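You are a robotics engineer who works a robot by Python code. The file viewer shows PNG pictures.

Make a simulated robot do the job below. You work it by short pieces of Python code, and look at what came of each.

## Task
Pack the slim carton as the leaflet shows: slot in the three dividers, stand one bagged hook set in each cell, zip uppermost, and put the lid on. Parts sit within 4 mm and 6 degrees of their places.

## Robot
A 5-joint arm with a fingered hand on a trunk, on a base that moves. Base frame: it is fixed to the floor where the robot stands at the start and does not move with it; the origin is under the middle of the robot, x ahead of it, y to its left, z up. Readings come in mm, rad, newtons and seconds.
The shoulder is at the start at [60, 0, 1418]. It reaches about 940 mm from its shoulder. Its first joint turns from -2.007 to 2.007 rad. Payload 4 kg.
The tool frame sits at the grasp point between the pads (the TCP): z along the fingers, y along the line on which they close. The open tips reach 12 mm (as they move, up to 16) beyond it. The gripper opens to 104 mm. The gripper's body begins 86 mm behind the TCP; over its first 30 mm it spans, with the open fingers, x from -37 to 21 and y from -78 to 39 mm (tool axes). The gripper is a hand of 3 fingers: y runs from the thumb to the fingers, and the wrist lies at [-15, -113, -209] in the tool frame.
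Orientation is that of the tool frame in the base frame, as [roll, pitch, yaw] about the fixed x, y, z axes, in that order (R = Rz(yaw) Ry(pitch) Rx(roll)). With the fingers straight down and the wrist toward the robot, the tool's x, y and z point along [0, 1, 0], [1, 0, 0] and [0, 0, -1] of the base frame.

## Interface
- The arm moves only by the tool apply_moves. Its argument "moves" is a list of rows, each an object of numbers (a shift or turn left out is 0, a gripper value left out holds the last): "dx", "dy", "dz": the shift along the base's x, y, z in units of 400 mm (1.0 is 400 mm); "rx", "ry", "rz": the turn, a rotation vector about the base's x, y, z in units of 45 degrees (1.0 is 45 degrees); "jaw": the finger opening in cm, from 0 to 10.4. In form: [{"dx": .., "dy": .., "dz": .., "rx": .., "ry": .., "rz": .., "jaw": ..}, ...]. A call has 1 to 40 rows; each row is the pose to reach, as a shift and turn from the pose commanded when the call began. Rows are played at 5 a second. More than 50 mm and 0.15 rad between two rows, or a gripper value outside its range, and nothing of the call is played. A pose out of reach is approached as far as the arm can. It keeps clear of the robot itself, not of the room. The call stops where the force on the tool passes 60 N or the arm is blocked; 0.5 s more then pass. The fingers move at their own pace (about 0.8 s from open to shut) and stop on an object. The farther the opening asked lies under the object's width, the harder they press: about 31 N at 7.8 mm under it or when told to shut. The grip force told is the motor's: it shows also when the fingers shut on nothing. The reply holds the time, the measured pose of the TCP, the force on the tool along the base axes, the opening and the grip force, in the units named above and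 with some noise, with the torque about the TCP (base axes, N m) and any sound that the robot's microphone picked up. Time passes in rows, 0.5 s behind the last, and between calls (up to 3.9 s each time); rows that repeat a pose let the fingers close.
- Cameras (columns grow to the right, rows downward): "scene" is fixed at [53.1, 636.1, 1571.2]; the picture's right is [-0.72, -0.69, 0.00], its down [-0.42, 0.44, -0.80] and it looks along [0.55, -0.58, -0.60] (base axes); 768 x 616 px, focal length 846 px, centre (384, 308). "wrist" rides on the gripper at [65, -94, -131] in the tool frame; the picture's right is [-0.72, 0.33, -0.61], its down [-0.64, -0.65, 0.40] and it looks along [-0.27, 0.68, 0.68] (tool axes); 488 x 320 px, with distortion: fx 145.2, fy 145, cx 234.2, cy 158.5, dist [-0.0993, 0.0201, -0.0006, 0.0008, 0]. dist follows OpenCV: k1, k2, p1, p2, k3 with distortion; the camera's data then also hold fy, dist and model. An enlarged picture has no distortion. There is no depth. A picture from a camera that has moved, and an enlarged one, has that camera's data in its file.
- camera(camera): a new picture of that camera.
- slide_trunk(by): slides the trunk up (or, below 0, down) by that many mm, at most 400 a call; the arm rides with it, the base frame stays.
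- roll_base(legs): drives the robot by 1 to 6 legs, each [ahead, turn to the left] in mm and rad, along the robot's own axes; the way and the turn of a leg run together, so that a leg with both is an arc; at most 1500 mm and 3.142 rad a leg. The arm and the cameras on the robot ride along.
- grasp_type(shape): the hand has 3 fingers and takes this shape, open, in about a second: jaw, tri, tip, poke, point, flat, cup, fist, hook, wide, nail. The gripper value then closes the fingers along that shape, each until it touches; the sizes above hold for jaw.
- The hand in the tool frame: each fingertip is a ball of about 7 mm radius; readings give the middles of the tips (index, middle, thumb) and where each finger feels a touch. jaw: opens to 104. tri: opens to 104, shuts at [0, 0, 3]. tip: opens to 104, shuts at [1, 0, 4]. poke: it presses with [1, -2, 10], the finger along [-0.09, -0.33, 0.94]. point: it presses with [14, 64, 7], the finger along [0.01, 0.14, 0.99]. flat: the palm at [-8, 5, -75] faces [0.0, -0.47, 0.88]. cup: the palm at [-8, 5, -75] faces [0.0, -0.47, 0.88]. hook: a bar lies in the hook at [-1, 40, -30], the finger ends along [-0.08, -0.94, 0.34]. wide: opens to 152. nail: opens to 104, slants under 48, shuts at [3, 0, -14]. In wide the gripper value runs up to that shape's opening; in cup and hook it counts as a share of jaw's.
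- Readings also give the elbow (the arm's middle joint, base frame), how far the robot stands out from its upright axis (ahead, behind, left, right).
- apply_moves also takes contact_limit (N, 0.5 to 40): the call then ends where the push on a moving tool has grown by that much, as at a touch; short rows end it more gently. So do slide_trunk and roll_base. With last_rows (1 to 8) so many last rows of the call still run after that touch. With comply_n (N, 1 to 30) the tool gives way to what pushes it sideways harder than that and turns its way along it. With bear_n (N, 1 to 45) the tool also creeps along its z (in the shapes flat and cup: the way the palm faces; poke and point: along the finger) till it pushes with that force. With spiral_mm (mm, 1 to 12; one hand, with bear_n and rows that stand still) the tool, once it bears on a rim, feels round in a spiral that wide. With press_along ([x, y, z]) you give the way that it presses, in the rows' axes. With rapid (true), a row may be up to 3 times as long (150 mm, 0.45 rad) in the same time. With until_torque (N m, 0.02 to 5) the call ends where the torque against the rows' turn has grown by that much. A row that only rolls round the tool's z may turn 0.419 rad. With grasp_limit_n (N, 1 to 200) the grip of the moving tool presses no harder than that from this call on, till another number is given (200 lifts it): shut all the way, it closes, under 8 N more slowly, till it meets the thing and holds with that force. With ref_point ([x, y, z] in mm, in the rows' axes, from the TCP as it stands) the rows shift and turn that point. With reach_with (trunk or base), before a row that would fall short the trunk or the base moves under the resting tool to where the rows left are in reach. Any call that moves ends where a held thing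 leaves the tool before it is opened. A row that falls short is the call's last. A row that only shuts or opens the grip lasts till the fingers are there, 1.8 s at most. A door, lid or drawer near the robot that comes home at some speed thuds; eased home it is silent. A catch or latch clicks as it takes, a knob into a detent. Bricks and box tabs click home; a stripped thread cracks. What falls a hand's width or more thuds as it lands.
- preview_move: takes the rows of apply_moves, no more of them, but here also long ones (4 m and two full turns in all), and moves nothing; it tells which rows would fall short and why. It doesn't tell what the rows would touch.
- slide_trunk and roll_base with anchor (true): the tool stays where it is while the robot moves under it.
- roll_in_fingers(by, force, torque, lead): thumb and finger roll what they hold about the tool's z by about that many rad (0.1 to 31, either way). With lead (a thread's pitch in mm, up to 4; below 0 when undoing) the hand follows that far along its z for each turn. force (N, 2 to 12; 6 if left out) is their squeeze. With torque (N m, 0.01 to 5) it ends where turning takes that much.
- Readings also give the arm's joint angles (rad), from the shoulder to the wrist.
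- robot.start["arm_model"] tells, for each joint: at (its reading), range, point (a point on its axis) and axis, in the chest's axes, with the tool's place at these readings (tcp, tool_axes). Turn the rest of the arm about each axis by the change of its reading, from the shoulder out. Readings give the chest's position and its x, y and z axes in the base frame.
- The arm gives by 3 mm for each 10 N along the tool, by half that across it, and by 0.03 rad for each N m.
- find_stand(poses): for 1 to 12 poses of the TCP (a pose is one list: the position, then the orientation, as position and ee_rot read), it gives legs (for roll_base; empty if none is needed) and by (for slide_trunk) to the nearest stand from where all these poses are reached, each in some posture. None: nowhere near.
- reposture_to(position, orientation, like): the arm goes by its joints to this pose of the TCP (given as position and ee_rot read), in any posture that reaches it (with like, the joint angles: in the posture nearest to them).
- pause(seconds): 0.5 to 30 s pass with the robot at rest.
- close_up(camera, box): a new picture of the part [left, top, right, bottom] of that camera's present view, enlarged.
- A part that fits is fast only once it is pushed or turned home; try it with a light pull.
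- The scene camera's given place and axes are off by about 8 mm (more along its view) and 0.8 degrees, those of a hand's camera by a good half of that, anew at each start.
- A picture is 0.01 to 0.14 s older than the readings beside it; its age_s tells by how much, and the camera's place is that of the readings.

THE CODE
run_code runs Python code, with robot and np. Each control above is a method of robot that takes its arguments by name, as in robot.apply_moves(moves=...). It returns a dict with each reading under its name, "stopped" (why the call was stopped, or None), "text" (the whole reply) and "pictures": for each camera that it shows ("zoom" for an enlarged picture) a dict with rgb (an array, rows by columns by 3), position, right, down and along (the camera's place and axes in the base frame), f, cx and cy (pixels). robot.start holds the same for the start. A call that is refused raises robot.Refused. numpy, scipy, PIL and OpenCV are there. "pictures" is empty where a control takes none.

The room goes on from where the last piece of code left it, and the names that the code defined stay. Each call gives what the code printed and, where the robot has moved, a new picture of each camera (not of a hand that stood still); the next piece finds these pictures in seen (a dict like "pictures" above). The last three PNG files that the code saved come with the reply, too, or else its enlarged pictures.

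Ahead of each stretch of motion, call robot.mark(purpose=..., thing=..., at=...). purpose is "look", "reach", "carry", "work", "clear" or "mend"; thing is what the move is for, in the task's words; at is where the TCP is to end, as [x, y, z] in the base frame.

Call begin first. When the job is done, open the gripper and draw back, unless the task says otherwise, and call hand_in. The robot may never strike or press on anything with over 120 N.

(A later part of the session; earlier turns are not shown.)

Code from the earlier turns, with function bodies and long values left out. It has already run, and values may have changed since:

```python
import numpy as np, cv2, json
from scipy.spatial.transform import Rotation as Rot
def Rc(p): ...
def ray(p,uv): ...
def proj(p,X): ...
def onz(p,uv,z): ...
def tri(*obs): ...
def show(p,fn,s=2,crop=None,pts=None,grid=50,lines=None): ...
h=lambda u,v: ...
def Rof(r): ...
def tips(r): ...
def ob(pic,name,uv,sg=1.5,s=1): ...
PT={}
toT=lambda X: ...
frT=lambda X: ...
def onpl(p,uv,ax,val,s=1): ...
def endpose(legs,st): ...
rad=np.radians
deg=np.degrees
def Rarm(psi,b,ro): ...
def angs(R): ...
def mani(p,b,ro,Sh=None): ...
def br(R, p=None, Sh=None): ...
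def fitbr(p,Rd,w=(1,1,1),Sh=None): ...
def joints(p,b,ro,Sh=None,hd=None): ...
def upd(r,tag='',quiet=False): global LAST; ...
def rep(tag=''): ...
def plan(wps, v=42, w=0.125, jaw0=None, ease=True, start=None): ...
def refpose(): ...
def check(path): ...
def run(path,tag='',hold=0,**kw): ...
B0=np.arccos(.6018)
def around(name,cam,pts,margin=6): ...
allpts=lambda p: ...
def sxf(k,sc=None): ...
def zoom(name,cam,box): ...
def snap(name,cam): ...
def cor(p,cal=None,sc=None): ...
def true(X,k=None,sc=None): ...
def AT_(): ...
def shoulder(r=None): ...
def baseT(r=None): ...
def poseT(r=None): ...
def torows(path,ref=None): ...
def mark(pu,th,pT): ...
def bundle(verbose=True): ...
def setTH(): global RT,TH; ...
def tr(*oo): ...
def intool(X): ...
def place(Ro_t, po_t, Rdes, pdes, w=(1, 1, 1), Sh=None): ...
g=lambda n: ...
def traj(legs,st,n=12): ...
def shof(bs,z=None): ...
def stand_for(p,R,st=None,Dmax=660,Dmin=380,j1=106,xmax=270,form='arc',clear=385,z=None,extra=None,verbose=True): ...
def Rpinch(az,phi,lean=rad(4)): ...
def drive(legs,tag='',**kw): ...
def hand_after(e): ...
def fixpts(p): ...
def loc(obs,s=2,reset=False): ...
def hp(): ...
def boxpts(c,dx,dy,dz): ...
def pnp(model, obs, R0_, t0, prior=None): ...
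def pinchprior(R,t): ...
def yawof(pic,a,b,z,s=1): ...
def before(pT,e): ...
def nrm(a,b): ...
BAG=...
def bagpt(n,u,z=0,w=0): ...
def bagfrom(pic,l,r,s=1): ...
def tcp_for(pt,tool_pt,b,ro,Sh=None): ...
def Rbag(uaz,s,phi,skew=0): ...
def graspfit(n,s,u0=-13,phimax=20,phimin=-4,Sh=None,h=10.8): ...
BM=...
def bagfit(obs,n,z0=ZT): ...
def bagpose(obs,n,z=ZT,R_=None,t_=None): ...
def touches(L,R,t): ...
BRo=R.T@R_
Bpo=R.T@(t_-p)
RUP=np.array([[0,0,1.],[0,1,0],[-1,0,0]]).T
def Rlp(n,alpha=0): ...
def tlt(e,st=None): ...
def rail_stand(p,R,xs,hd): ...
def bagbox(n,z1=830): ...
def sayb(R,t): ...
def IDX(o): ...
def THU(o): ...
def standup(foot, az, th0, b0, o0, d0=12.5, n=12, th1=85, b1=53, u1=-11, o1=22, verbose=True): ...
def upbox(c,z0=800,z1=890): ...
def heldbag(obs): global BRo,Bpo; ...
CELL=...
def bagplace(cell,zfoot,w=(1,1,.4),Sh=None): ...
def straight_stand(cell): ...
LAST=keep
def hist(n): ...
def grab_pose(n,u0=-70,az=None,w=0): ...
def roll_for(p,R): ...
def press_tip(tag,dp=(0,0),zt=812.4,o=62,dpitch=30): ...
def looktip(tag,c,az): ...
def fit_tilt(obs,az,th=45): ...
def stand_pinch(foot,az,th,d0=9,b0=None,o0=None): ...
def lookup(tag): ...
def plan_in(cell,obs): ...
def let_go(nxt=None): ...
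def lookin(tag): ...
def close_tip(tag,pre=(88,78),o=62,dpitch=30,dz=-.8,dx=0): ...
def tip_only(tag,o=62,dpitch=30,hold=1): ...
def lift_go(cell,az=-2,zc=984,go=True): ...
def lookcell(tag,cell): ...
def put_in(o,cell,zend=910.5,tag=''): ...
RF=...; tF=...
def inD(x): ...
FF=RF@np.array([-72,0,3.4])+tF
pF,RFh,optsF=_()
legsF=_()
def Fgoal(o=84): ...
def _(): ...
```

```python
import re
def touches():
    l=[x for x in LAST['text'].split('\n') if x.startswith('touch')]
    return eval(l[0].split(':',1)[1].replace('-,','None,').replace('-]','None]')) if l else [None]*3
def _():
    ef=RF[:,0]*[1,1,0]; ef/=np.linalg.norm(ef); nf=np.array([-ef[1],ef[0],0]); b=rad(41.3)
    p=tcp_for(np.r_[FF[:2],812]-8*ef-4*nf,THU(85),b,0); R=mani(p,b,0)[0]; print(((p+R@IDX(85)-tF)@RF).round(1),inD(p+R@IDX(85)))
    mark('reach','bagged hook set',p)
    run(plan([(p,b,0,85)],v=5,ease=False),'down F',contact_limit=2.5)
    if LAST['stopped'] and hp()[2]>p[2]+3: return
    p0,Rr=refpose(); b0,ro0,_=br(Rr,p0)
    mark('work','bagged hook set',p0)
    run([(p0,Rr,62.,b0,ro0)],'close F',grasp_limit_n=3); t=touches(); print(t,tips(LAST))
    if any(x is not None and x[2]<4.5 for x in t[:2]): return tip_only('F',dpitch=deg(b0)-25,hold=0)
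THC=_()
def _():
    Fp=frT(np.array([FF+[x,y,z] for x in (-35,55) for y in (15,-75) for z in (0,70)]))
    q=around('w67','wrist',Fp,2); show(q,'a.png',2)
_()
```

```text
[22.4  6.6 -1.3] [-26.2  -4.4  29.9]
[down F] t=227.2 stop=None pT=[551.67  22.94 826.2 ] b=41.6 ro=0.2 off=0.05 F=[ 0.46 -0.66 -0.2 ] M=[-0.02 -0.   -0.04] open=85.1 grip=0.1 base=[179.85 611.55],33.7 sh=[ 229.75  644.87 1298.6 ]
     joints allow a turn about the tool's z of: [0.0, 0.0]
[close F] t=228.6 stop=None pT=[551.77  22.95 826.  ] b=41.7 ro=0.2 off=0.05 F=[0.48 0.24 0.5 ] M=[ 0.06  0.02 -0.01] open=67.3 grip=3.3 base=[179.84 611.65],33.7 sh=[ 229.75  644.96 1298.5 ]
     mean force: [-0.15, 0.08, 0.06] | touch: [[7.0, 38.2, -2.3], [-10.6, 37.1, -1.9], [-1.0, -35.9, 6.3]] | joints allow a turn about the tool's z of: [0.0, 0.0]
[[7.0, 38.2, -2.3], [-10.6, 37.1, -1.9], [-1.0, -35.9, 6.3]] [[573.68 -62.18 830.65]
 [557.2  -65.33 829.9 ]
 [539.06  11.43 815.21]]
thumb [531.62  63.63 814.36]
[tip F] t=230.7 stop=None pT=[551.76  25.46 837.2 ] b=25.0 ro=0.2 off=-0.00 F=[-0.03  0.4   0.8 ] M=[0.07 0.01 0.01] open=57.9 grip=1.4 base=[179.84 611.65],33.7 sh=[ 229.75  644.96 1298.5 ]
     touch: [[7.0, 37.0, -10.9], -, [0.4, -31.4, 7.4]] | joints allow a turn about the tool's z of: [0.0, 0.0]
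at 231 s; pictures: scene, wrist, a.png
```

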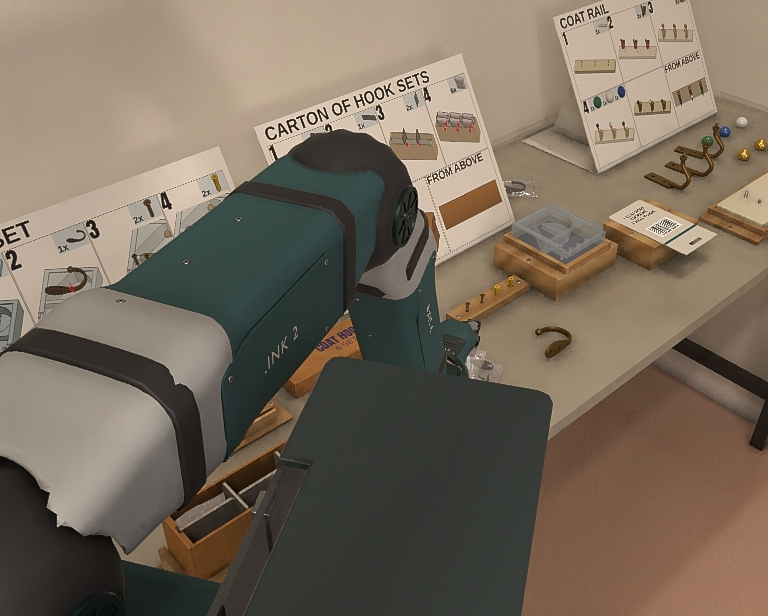

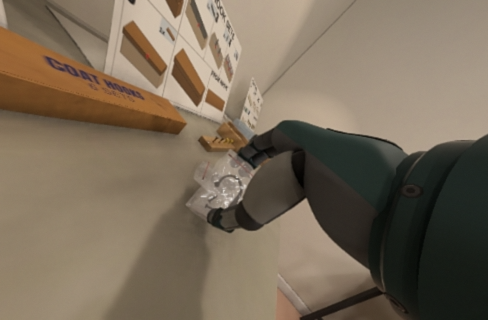

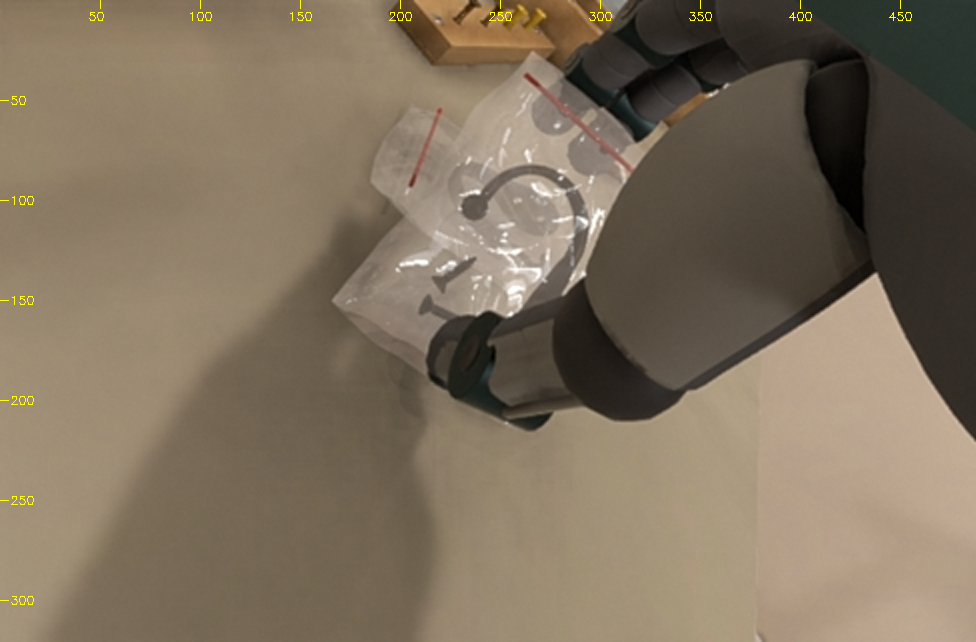

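```python
def _():
    az=mani(hp(),br(poseT()[1],hp())[0],0)[1]; e=np.array([np.cos(az),np.sin(az),0]); p=hp()
    Ri=Rot.from_euler('ZY',[az,-rad(48)]).as_matrix()
    Rb,tb=pnp(BM,{'w67':(2,dict(zl=(525,75),ball=(474,206),bl=(332,301),tl=(535,52)))},Ri,hp()+25*e+[0,0,15],prior=lambda R,t:[((R@np.array(BM[k])+t)[2]-799.7)/1. for k in ('bl','br')])
    foot=tb+Rb@np.array([-72,0,3.4]); th=deg(np.arcsin(Rb[2,0])); print(th,deg(np.arctan2(-Rb[0,1],Rb[1,1])),deg(az),foot,(foot-p)@e,((toT(true(tips(LAST)))-tb)@Rb).round(1))
    f=p+e*(-20.8); f[2]=802.5
    if abs((foot-p)@e+21.5)<4 and 42<th<55:
        stand_pinch(f,az,48,d0=12)
        q=around('w68','wrist',upbox(hp()[:2],hp()[2]-78,hp()[2]+20),10); show(q,'a.png',2)
_()
```

```text
pnp cost 2.7 t [561.96  -0.3  853.71] +- [0.52 0.82 0.69] rot [-3.24 -1.2  -0.56] +- [1.27 0.84 1.28] [('ball', [0.5, 0.5])]
51.43773221480999 -64.33756175816875 -63.77087376753489 [541.08  42.41 799.53] -19.92962776034926 [[  3.9   8.4  -7.8]
 [  1.5  -8.2  -7.1]
 [-64.2   2.2  22.7]]
first step [ 0.94 -1.9   4.2 ]
rows 14 jmin [ 1.7   1.3   1.27 -0.71  0.  ] jmax [ 1.7   1.46  1.35 -0.07  0.  ]
   preview: every row is in reach
fingertips at the last pose, as now bent (base frame): [[564.0, -32.0, 864.0], [547.0, -37.0, 864.0], [531.0, 34.0, 865.0]]
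[stand up] t=234.0 stop=None pT=[540.83  49.22 866.5 ] b=52.9 ro=-0.1 off=-0.06 F=[ 0.23 -0.38 -0.4 ] M=[ 0.02  0.03 -0.02] open=11.4 grip=5.7 base=[179.84 611.65],33.7 sh=[ 229.75  644.96 1298.5 ]
     touch: [[6.3, 9.1, 4.1], [-11.1, 7.6, 4.1], [0.2, -10.1, 3.3]] | joints allow a turn about the tool's z of: [0.0, 0.0]
at 234 s; pictures: scene, wrist, a.png
```

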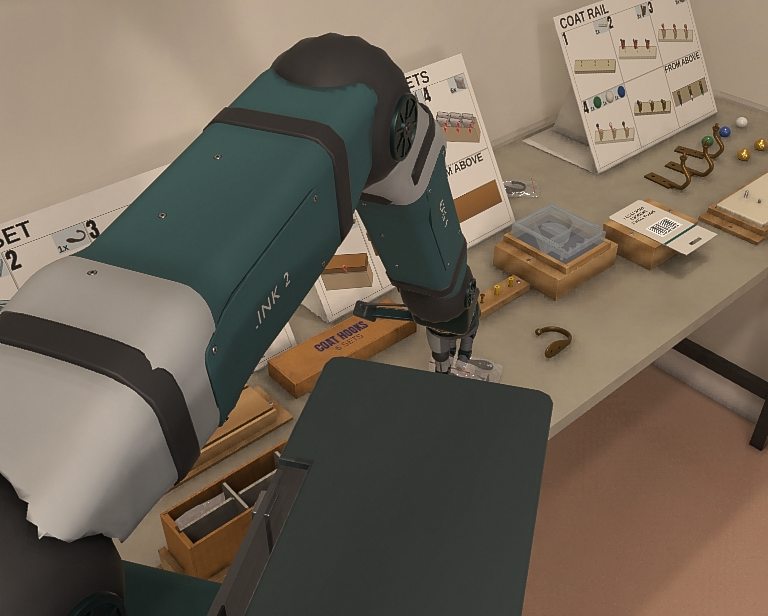

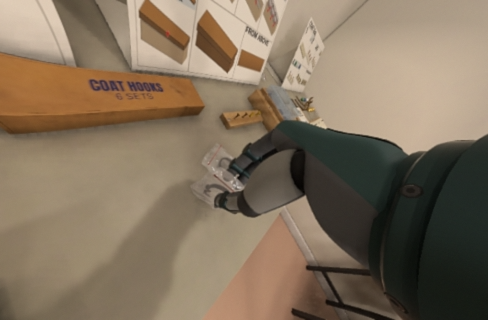

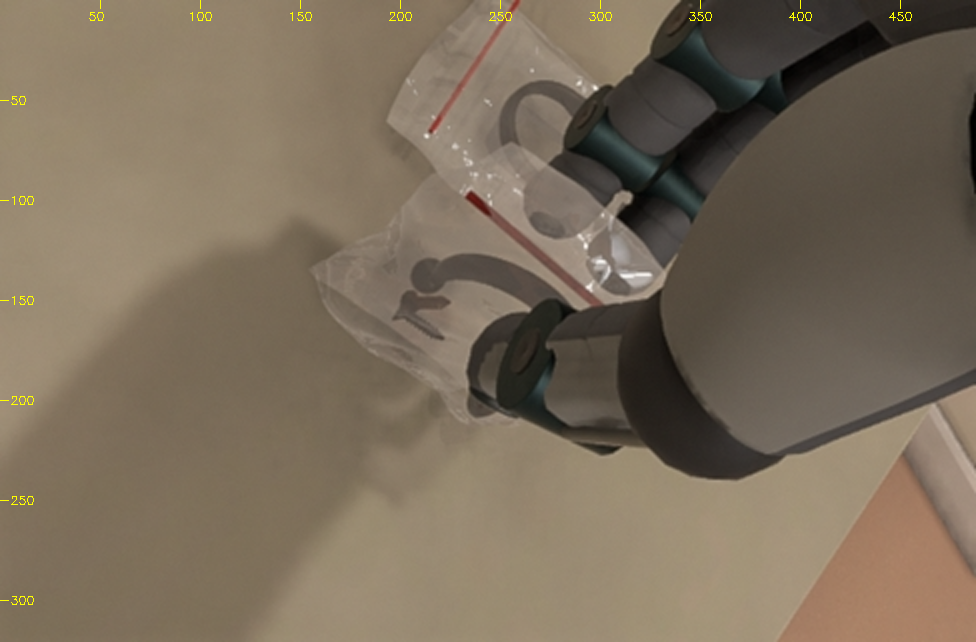

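```python
def handpath(pre,legs,step=3):
    b=baseT(); T=traj(legs,b); rel=Rot.from_euler('z',-b[2]).apply(pre-np.r_[b[:2],0])
    return [(Rot.from_euler('z',t[2]).apply(rel)[:2]+t[:2]).round().tolist() for t in T[::step]]
cell=('n','L')
def _():
    Rq=Rarm(0,rad(49),0); pq=np.r_[CELL[cell]+[-1,2],984]; out=[]
    for form,ex in (('arc',None),('arc',lambda T:[T[2]-rad(75)]),('2arc',lambda T:[T[2]-rad(80)])):
        legs,en=stand_for(pq,Rq,form=form,Dmin=420,Dmax=600,extra=ex)
        if legs is None: continue
        pre=before(pq,en); print('   ',pre,handpath(pre,legs),shof(en)); out.append((legs,en,pre))
    return out
opts=_()
```

```text
arc legs [(np.float64(-392.1), np.float64(15.6))] end [-112.88  352.55] 49.3 az 0.0 D 471 leg 675
    [797.42 502.34 984.  ] [[797.0, 502.0], [724.0, 487.0], [651.0, 467.0], [580.0, 443.0], [511.0, 413.0]] [ -73.76  398.04 1298.5 ]
no stand arc
2arc legs [(np.float64(-243.6), np.float64(22.8)), (np.float64(-109.7), np.float64(23.5))] end [-31.18 338.95] 80.0 az 0.0 D 420 leg 614
    [608.43 270.82 984.  ] [[608.0, 271.0], [591.0, 279.0], [573.0, 285.0], [555.0, 290.0], [536.0, 292.0], [535.0, 323.0], [530.0, 354.0], [522.0, 384.0], [511.0, 413.0]] [ -20.76  398.04 1298.5 ]
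at 234 s; pictures: none, as the robot has not moved
```

```python
def lift_drive(cell,pre,legs):
    p0,Rr=refpose(); b0,ro0,_=br(Rr,p0); d=(pre-p0)*[1,1,0]
    path=[(p0,Rr,0.,b0,ro0),(p0+[0,0,3],Rr,0.,b0,ro0),(p0+[0,0,10],Rr,0.,b0,ro0)]
    path+=plan([(p0+.05*d+[0,0,45],b0,0,0),(np.r_[(p0+.45*d)[:2],pre[2]-10],rad(50),0,0),(pre,rad(49),0,0)],v=26,start=np.r_[p0+[0,0,10],b0,ro0,0]); check(path)
    mark('carry','bagged hook set',np.r_[CELL[cell],910])
    run(path,'lift',grasp_limit_n=10)
    if 'touch' in LAST['text'] and not LAST['stopped']: drive(legs,'to cell'); return True
if lift_drive(cell,opts[1][2],opts[1][0]): lookcell('69',cell)
```

```text
rows 16 jmin [ 1.4   0.78  1.28 -0.42 -0.  ] jmax [ 1.7   1.29  2.07 -0.08  0.  ]
   preview: every row is in reach
fingertips at the last pose, as now bent (base frame): [[644.0, 209.0, 983.0], [631.0, 198.0, 983.0], [620.0, 229.0, 980.0]]
[lift] t=237.7 stop=None pT=[608.79 268.91 985.3 ] b=48.9 ro=0.1 off=0.01 F=[-0.28  0.98  0.2 ] M=[-0.    0.01  0.02] open=15.3 grip=10.2 base=[179.85 611.55],33.7 sh=[ 229.75  644.87 1298.5 ]
     touch: [[5.5, 10.0, 4.1], [-10.2, 9.9, 3.6], [-0.3, -9.3, 2.4]] | joints allow a turn about the tool's z of: [0.0, 0.0]
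[to cell] t=240.9 stop=None pT=[511.94 409.27 986.6 ] b=49.0 ro=0.2 off=-0.11 F=[-0.58  0.95 -0.8 ] M=[0.02 0.   0.02] open=15.3 grip=9.8 base=[-31.16 334.12],80.0 sh=[ -20.74  393.21 1298.22]
     touch: [[6.3, 10.1, 4.0], [-10.8, 9.8, 4.4], [0.3, -8.6, 2.4]]
at 241 s; pictures: scene, wrist, a.png, b.png, c.png
```

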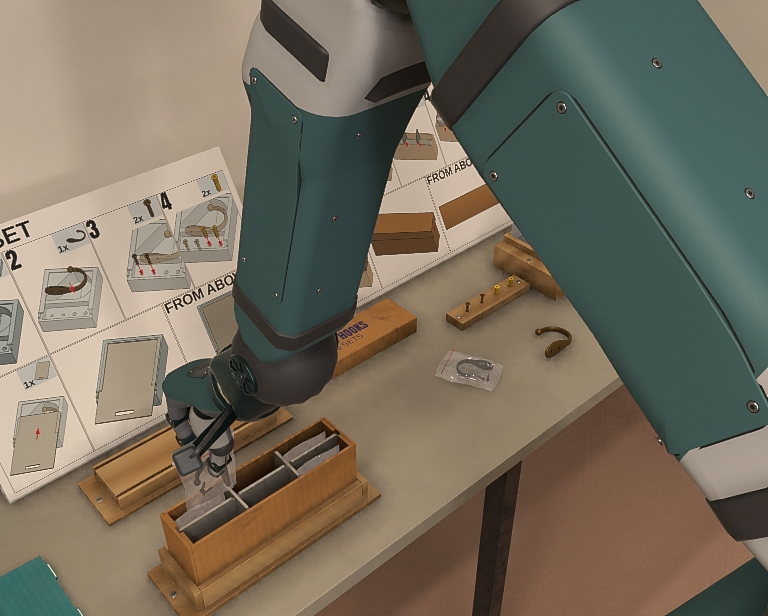

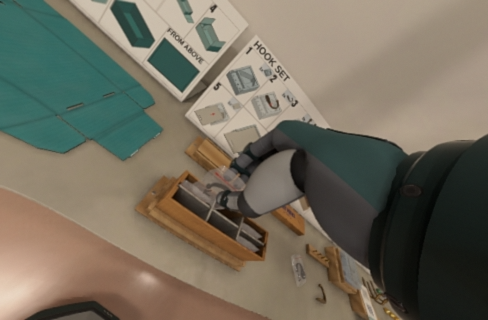

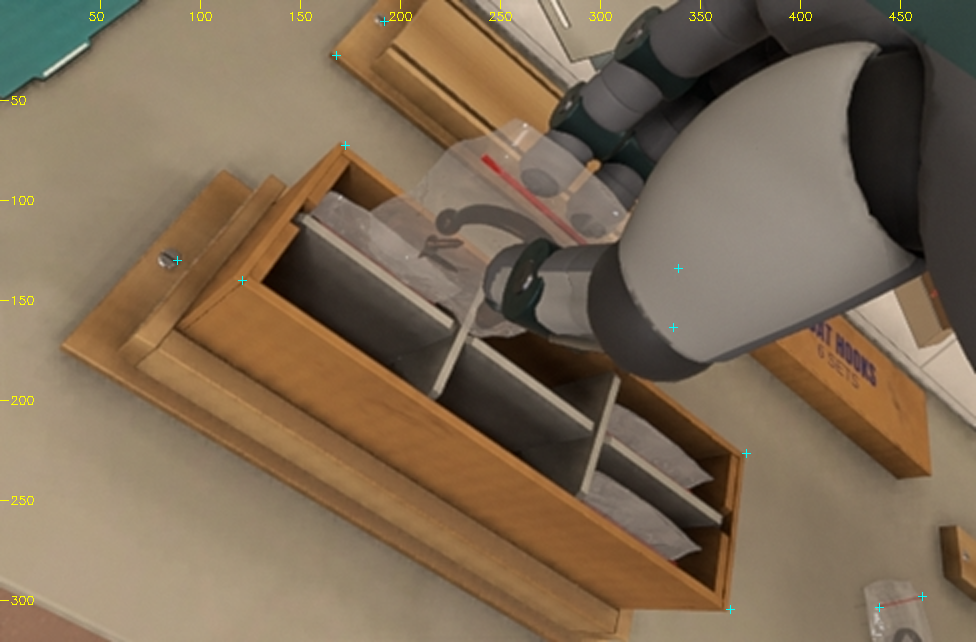

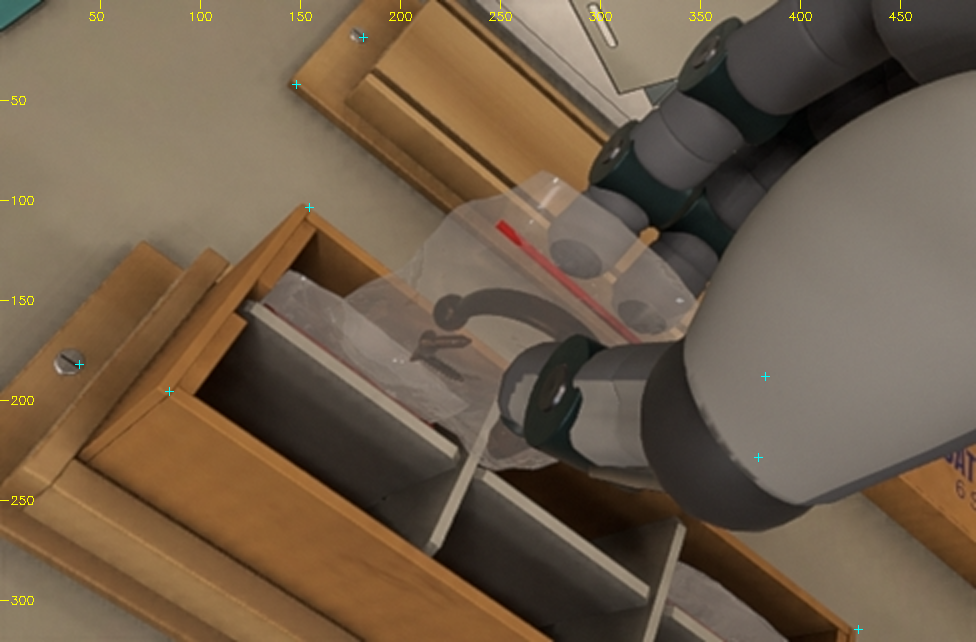

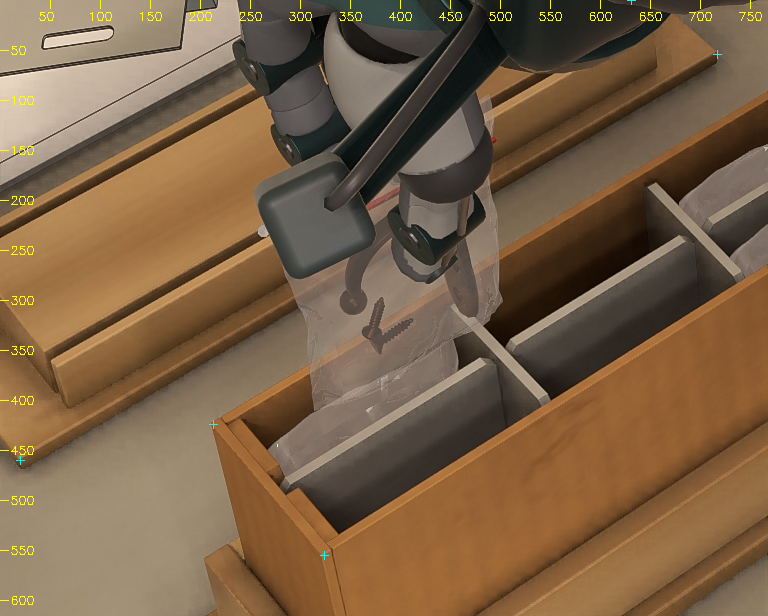

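```python
loc({'w69':dict(cFL=(339,142),cNL=(240,282),cFR=(744,453),cNR=(725,609),scrCL=(168,260),rNL=(329,54),scrRL=(380,20)),'w69h':dict(cFL=(302,204),cNL=(168,394),scrCL=(68,362),rNL=(288,83),scrRL=(357,36))})
o=plan_in(cell,{'w69h':(2,dict(zl=(497,224),ball=(450,312),t1=(471,341),t2=(465,380),tl=(546,171))),'s69':(1,dict(zr=(496,139),ball=(353,302),bl=(314,411),t1=(381,297),t2=(414,318),br=(502,300)))})
```

```text
loc cost 13.4 tcp moved by [ 0.87 -0.63 -0.  ] dyaw -0.2 +- 0.16 [('cFL', [0.2, 0.9]), ('cNL', [-1.4, -0.5]), ('cFR', [-0.7, -0.3]), ('cNR', [0.5, -0.4]), ('scrCL', [1.0, -0.1]), ('rNL', [0.8, -0.1]), ('scrRL', [-0.3, -0.4]), ('cFL', [0.0, 0.7]), ('cNL', [-1.9, -0.3]), ('scrCL', [0.8, 0.8]), ('rNL', [0.7, -0.2]), ('scrRL', [-0.0, -0.2])]
pnp cost 31.4 t [525.25 403.26 987.11] +- [1.29 0.55 1.49] rot [-0.58 -2.7  -0.97] +- [0.27 0.38 0.43] [('zl', [-0.2, 0.5]), ('ball', [0.9, 0.3]), ('tl', [1.3, -0.5]), ('zr', [-1.2, 0.1]), ('bl', [-0.4, -0.5]), ('t1', [0.2, 1.2]), ('t2', [-0.3, 1.0]), ('br', [0.2, -0.8])]
  tips in bag axes [[-3.1, 10.9, -2.4], [-4.4, -5.1, -2.3], [-3.2, 4.3, 26.5]]
zmid 12.1 foot now [517.66 402.68 913.67] cell [512.37 411.1 ] -> tcp [510.92 416.48 976.12] b 51.7 ro 0.9 err [-0.16 -0.   -0.71] now [512.81 408.63 986.6 ]
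at 241 s; pictures: none, as the robot has not moved
```

```python
o=(o[0]+[.4,-.4,0],)+tuple(o[1:])
ok=put_in(o,cell,910.5); print(ok)
def _():
    q=around('s70','scene',upbox(CELL[cell],880,935),14); show(q,'b.png',1,pts=fixpts(q))
    q=around('w70','wrist',upbox(CELL[cell],880,935),8); show(q,'a.png',2,pts=fixpts(q))
    q=around('s70d','scene',bagbox('D',830),8); show(q,'c.png',1.5,pts=fixpts(q))
_()
```

```text
[over] t=242.0 stop=None pT=[510.65 414.28 975.5 ] b=51.9 ro=0.5 off=0.17 F=[-0.29 -0.12 -0.7 ] M=[ 0.04 -0.01  0.  ] open=15.3 grip=10.1 base=[-30.39 335.82],79.8 sh=[ -19.78  394.87 1298.19]
     touch: [[6.1, 9.6, 4.3], [-11.1, 9.8, 4.5], [0.0, -9.2, 2.5]] | joints allow a turn about the tool's z of: [0.0, 0.0]
[in] t=243.5 stop=stopped in row 4: the force on the tool changed by as much as was asked; the commanded pose now lies on the row's line, as far along as the tool got pT=[510.99 416.21 959.7 ] b=51.5 ro=0.9 off=0.00 F=[-0.68 -1.46  1.1 ] M=[ 0.04 -0.02 -0.02] open=15.3 grip=9.6 base=[-30.76 335.48],79.8 sh=[ -20.15  394.54 1298.22]
     touch: [[5.2, 10.8, 3.1], [-11.5, 10.3, 3.5], [-2.0, -9.0, 3.1]] | joints allow a turn about the tool's z of: [0.0, 0.0] | stopped in row 4: the force on the tool changed by as much as was asked; the commanded pose now lies on the row's line, as far along as the tool got
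False
at 244 s; pictures: scene, wrist, b.png, a.png, c.png
```

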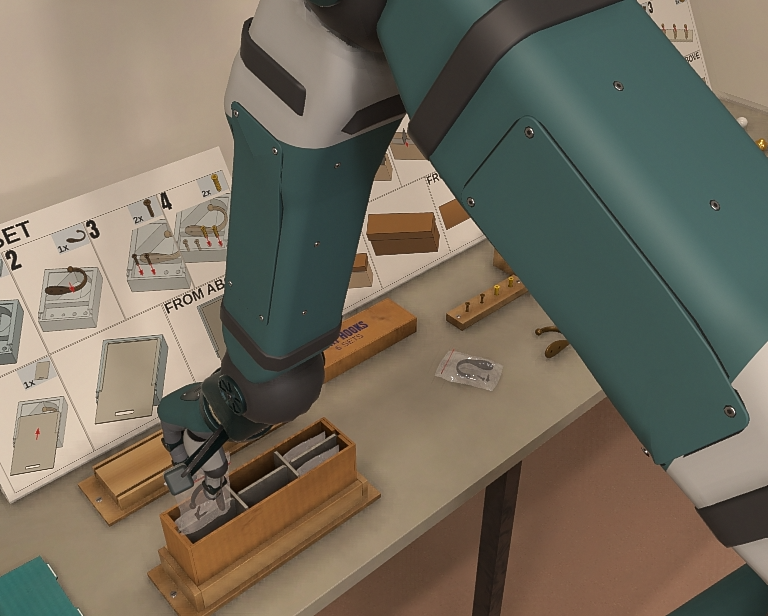

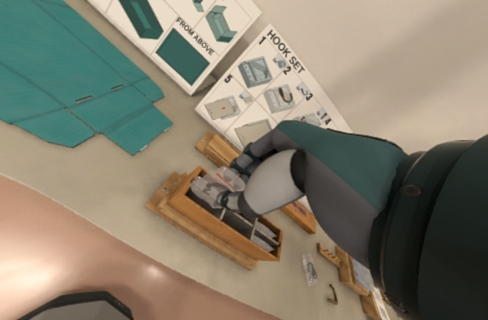

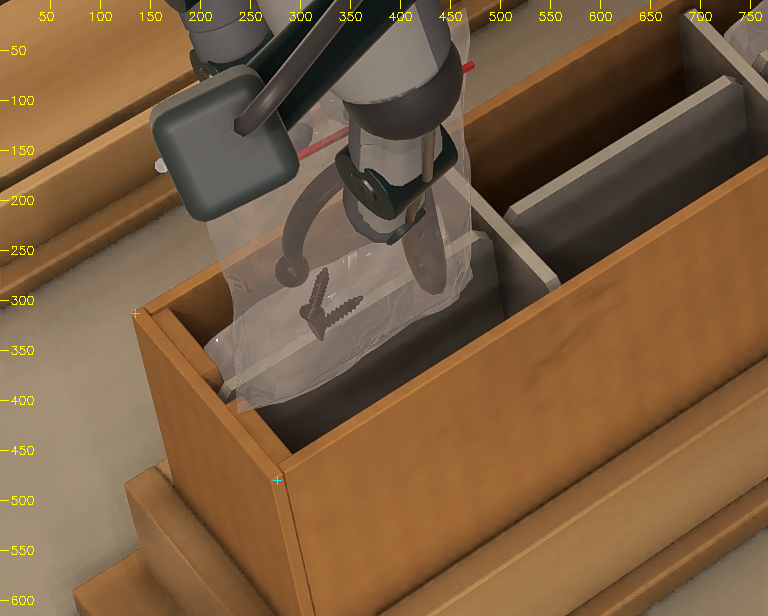

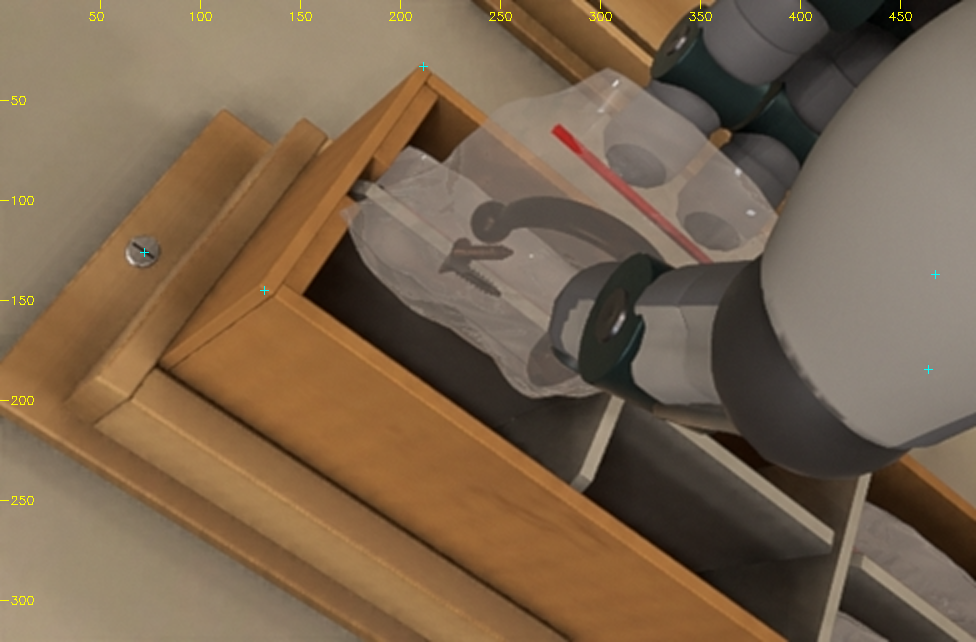

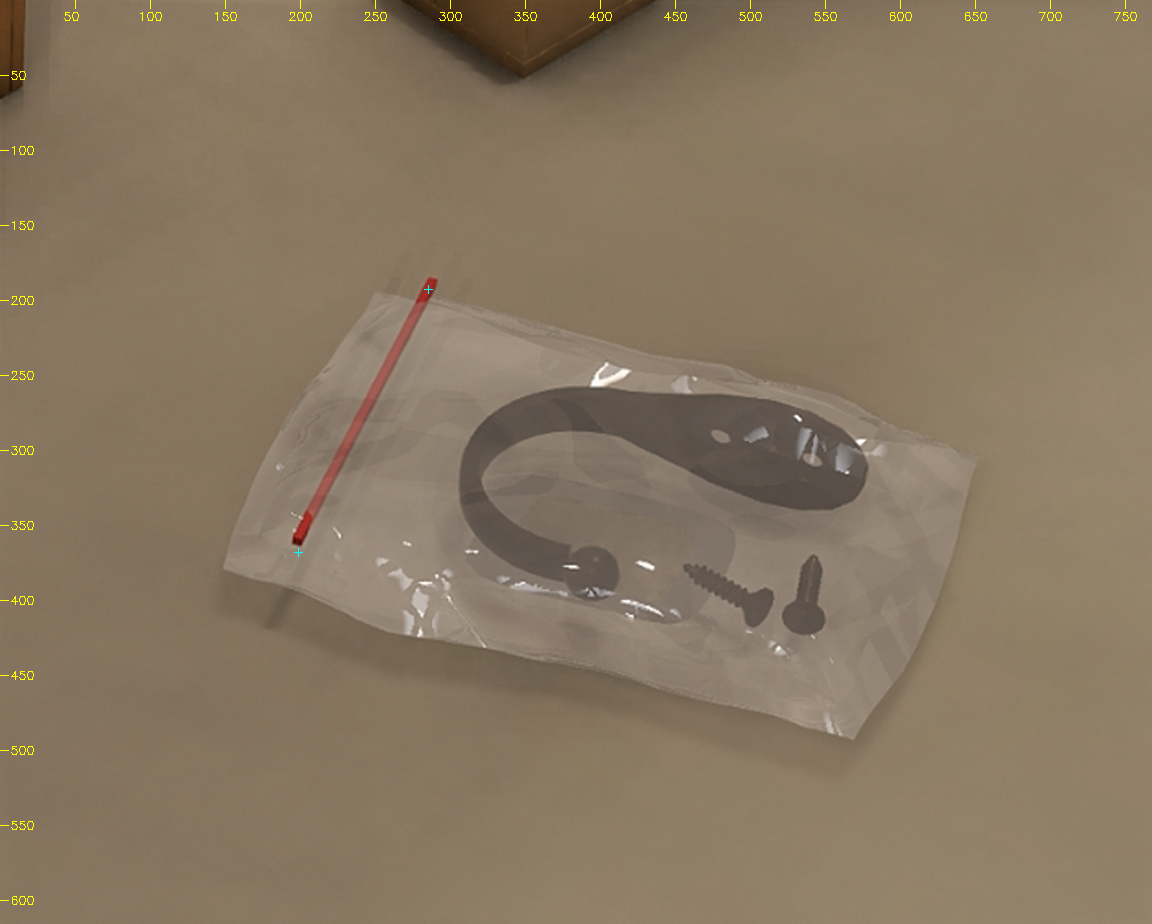

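```python
Rb,tb=heldbag({'w70':(2,dict(zl=(555,127),ball=(488,220),bl=(339,213),t1=(512,252),t2=(500,294),tl=(608,68))),'s70':(1,dict(zr=(474,65),ball=(291,272),bl=(238,412),t1=(325,268),t2=(363,297),br=(474,278)))})
for k in ('bl','br','tl','tr'): print(k,(Rb@np.array(BM[k])+tb).round(1))
print('bl tri',tr(('w70',(339,213),2),('s70',(238,412),1)))
print('flap edge',onpl('s70',(293,455),2,896.5,1),onpl('s70',(170,311),2,896.5,1),onpl('w70',(306,302),2,896.5,2),onpl('w70',(440,100),2,896.5,2))
print('divider',onpl('s70',(548,291),2,895,1),onpl('s70',(558,284),2,895,1),onpl('w70',(575,486),2,895,2),onpl('w70',(588,490),2,895,2))
print('corner on rim',onpl('s70',(238,412),2,896.5,1),onpl('w70',(339,213),2,896.5,2),onpl('s70',(474,278),2,896,1))
```

```text
pnp cost 43.0 t [522.02 412.08 964.47] +- [0.98 0.52 1.2 ] rot [ 2.95 -1.12  0.81] +- [0.32 0.36 0.4 ] [('zl', [-0.7, 0.3]), ('ball', [0.5, 0.3]), ('bl', [0.4, -1.3]), ('tl', [1.8, -1.1]), ('ball', [0.7, 0.1]), ('t1', [0.5, 0.9]), ('t2', [0.2, 0.7]), ('br', [-0.0, -1.3])]
  tips in bag axes [[-8.0, 10.2, -4.0], [-8.9, -6.9, -3.4], [-7.1, 3.3, 25.6]]
bl [519.6 445.5 894.3]
br [520.4 387.2 890.8]
tl [518.  438.1 976.3]
tr [518.9 382.  972.2]
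bl tri (array([516.87, 445.82, 897.18]), [0.3, 0.3])
flap edge [500.76 443.02 896.5 ] [549.81 443.02 896.5 ] [500.11 441.38 896.5 ] [550.33 441.73 896.5 ]
divider [502.48 379.8  895.  ] [502.63 377.15 895.  ] [501.49 378.83 895.  ] [502.3  375.93 895.  ]
corner on rim [517.54 445.83 896.5 ] [517.09 445.5  896.5 ] [515.07 390.   896.  ]
at 244 s; pictures: none, as the robot has not moved
```

```python
def _():
    o=place(BRo,Bpo+BRo@np.array([-73,0,10.5]),RUP,np.r_[CELL[cell][0],410.6,897],(1,1,.3)); print(o[0],deg(o[1]),deg(o[2]),o[3])
    p,b,ro,_=o; p0,Rr=refpose(); b0,ro0,_=br(Rr,p0)
    mark('mend','bagged hook set',np.r_[p[:2],910.5])
    run(plan([(p0+[0,-.5,3.5],b0,ro0,0),(p,b,ro,0)],v=4,ease=False),'centre')
    q=around('s71','scene',upbox(CELL[cell],880,960),10); show(q,'b.png',1,pts=fixpts(q))
    q=around('w71','wrist',upbox(CELL[cell],880,960),8); show(q,'a.png',2,pts=fixpts(q))
    return o
o=_()
```

```text
[511.53 413.99 965.27] 52.566446510842006 -3.0881441769048514 [ 0.51 -0.01  3.99]
[centre] t=244.3 stop=None pT=[513.48 415.21 965.2 ] b=52.4 ro=-2.8 off=-0.12 F=[ 0.03  0.81 -0.5 ] M=[-0.01 -0.01 -0.03] open=16.0 grip=9.8 base=[-30.49 335.81],79.8 sh=[ -19.88  394.86 1298.2 ]
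     touch: [[6.8, 9.6, 2.5], [-10.3, 9.5, 4.0], [0.4, -8.6, 2.7]] | joints allow a turn about the tool's z of: [0.0, 0.0]
at 244 s; pictures: scene, wrist, b.png, a.png
```

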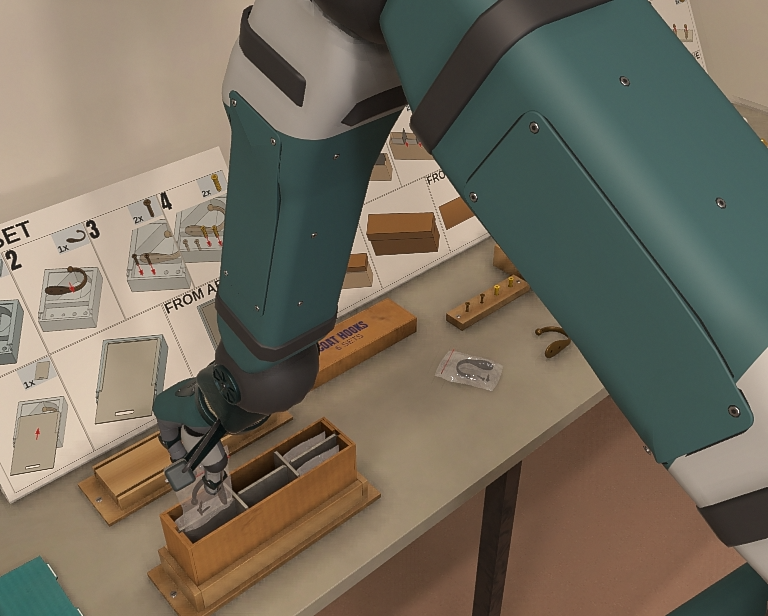

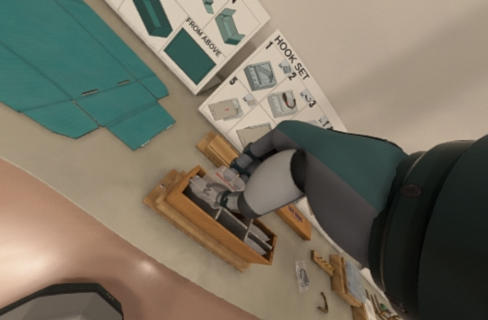

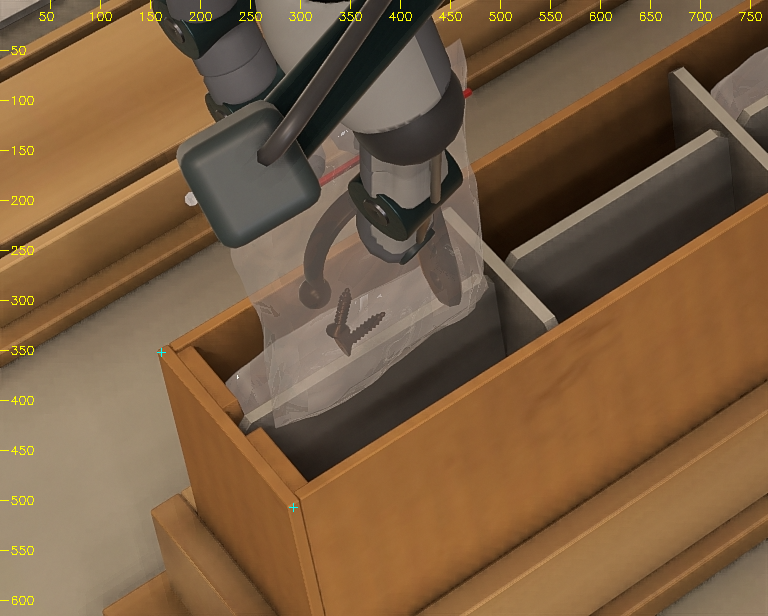

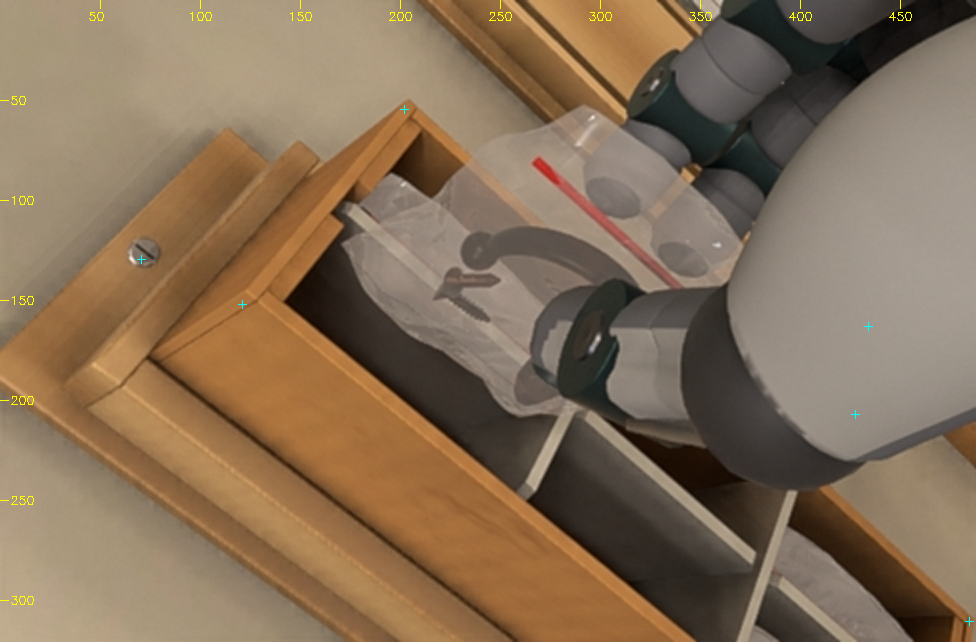

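```python
def _():
    c=tr(('w71',(342,244),2),('s71',(275,427),1)); print(c)
    z=c[0][2]
    a=onpl('s71',(275,427),2,z,1); fl=onpl('s71',(308,482),2,896.5,1); print(a,fl,onpl('w71',(342,244),2,z,2),onpl('w71',(286,300),2,896.5,2),onpl('s71',(490,283),2,z-1,1))
    gap=fl[1]-a[1]; print('gap',gap)
    if 1<gap<5:
        p0,Rr=refpose(); b0,ro0,_=br(Rr,p0); pf=np.r_[p0[:2]+[-1.2,gap-2.6],910.5]
        mark('carry','bagged hook set',pf)
        run(plan([(np.r_[pf[:2],952],b0,ro0,0),(pf,b0,ro0,0)],v=7,ease=False),'in',contact_limit=4)
        q=around('s72','scene',upbox(CELL[cell],880,935),14); show(q,'b.png',1,pts=fixpts(q))
_()
```

```text
(array([520.78, 440.03, 894.09]), [0.3, 0.3])
[520.64 439.79 894.09] [501.15 442.84 896.5 ] [520.92 440.27 894.09] [503.44 442.56 896.5 ] [524.05 380.95 893.09]
gap 3.0478640581130207
[in] t=246.9 stop=None pT=[509.43 415.68 910.8 ] b=52.4 ro=-2.7 off=-0.04 F=[-0.18 -0.22 -0.6 ] M=[-0.01  0.01  0.01] open=16.0 grip=10.3 base=[-30.39 335.82],79.8 sh=[ -19.78  394.87 1298.19]
     touch: [[5.3, 10.7, 2.2], [-10.7, 9.5, 3.8], [0.0, -8.9, 2.8]] | joints allow a turn about the tool's z of: [0.0, 0.0]
at 247 s; pictures: scene, wrist, b.png
```

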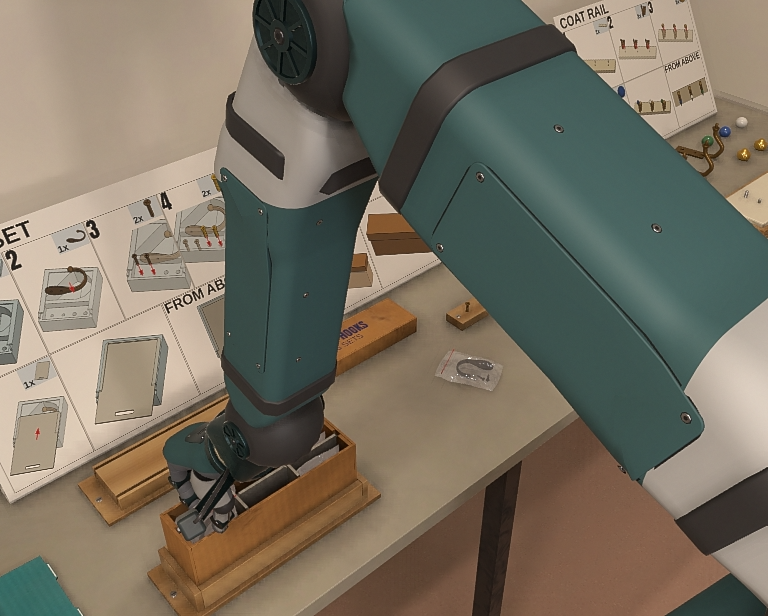

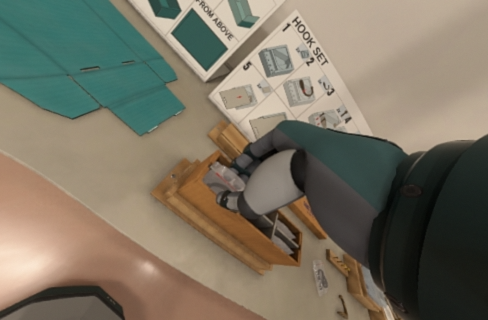

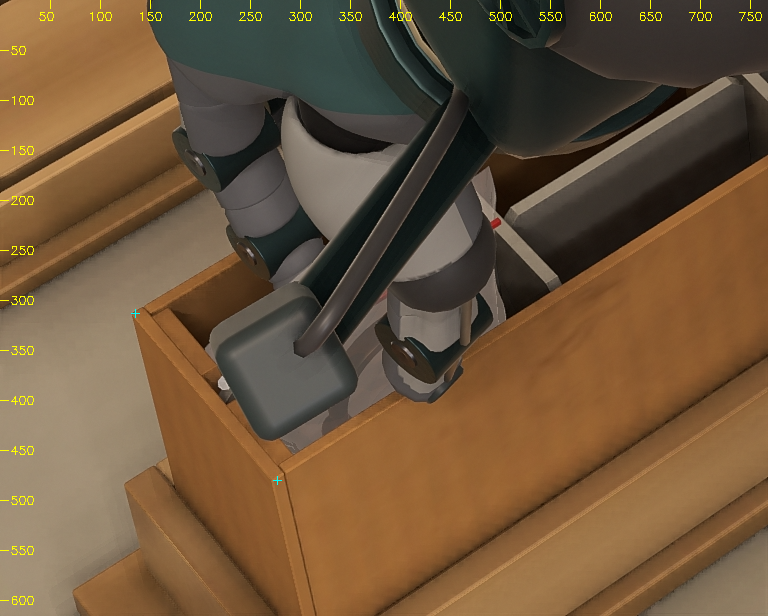

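```python
BAG['D']=bagfrom('s70d',(296,545),(433,279),1.5)
def _():
    p,R=grab_pose('D',-67.5,az=BAG['D'][1]-2); out=[]
    for form,ex in (('arc',None),('2arc',lambda T:[.3-abs(T[2]-rad(105))])):
        legs,en=stand_for(p,R,form=form,Dmin=480,Dmax=620,extra=ex)
        if legs is None: continue
        pre=before(np.r_[p[:2],930],en); print('   ',pre,handpath(pre,legs),shof(en)); out.append((legs,en,pre,p))
    return out
opts=_()
```

```text
zip (array([594.97,  -7.31]), np.float64(26.78148522507837)) len 55.0
arc legs [(np.float64(-709.0), np.float64(24.9))] end [  -2.58 -367.1 ] 104.7 az 24.8 D 620 leg 525
    [642.5  408.53 930.  ] [[643.0, 409.0], [609.0, 305.0], [587.0, 199.0], [576.0, 91.0], [577.0, -18.0]] [ -17.83 -309.07 1298.19]
2arc legs [(np.float64(-191.7), np.float64(13.3)), (np.float64(-505.9), np.float64(7.2))] end [  16.68 -357.13] 100.3 az 24.8 D 597 leg 498
    [613.38 457.49 930.  ] [[613.0, 457.0], [598.0, 447.0], [584.0, 436.0], [570.0, 424.0], [556.0, 411.0], [557.0, 304.0], [560.0, 196.0], [567.0, 89.0], [577.0, -18.0]] [   5.95 -298.1  1298.19]
at 247 s; pictures: none, as the robot has not moved
```

```python
def _():
    legs,en,pre,p=opts[0]; p0=hp()
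    let_go([(p0+[14,-1,28],rad(53),0,50),(pre+[0,0,3],B0+rad(2),0,77)])
    lookin('73')
    mark('reach','bagged hook set',p)
    drive(legs,'stand D')
    q=around('w74','wrist',np.r_[bagbox('D',820),[PT['rNR'],PT['scrRR'],PT['cFR']]],10); show(q,'c.png',2,pts=fixpts(q))
_()
```

```text
[let go] t=249.8 stop=None pT=[644.45 408.44 933.3 ] b=55.4 ro=-0.1 off=-0.08 F=[ 0.26 -0.68 -0.1 ] M=[ 0.01 -0.01  0.01] open=77.6 grip=0.1 base=[-30.48 335.71],79.8 sh=[ -19.87  394.76 1298.2 ]
     joints allow a turn about the tool's z of: [0.0, 0.0]
[stand D] t=253.8 stop=None pT=[579.47 -22.4  931.4 ] b=55.3 ro=-0.2 off=-0.03 F=[ 0.51  1.15 -0.3 ] M=[-0.02 -0.   -0.03] open=78.3 grip=0.0 base=[  -7.39 -366.82],104.1 sh=[ -22.03 -308.63 1298.89]
at 254 s; pictures: scene, wrist, a.png, b.png, c.png
```

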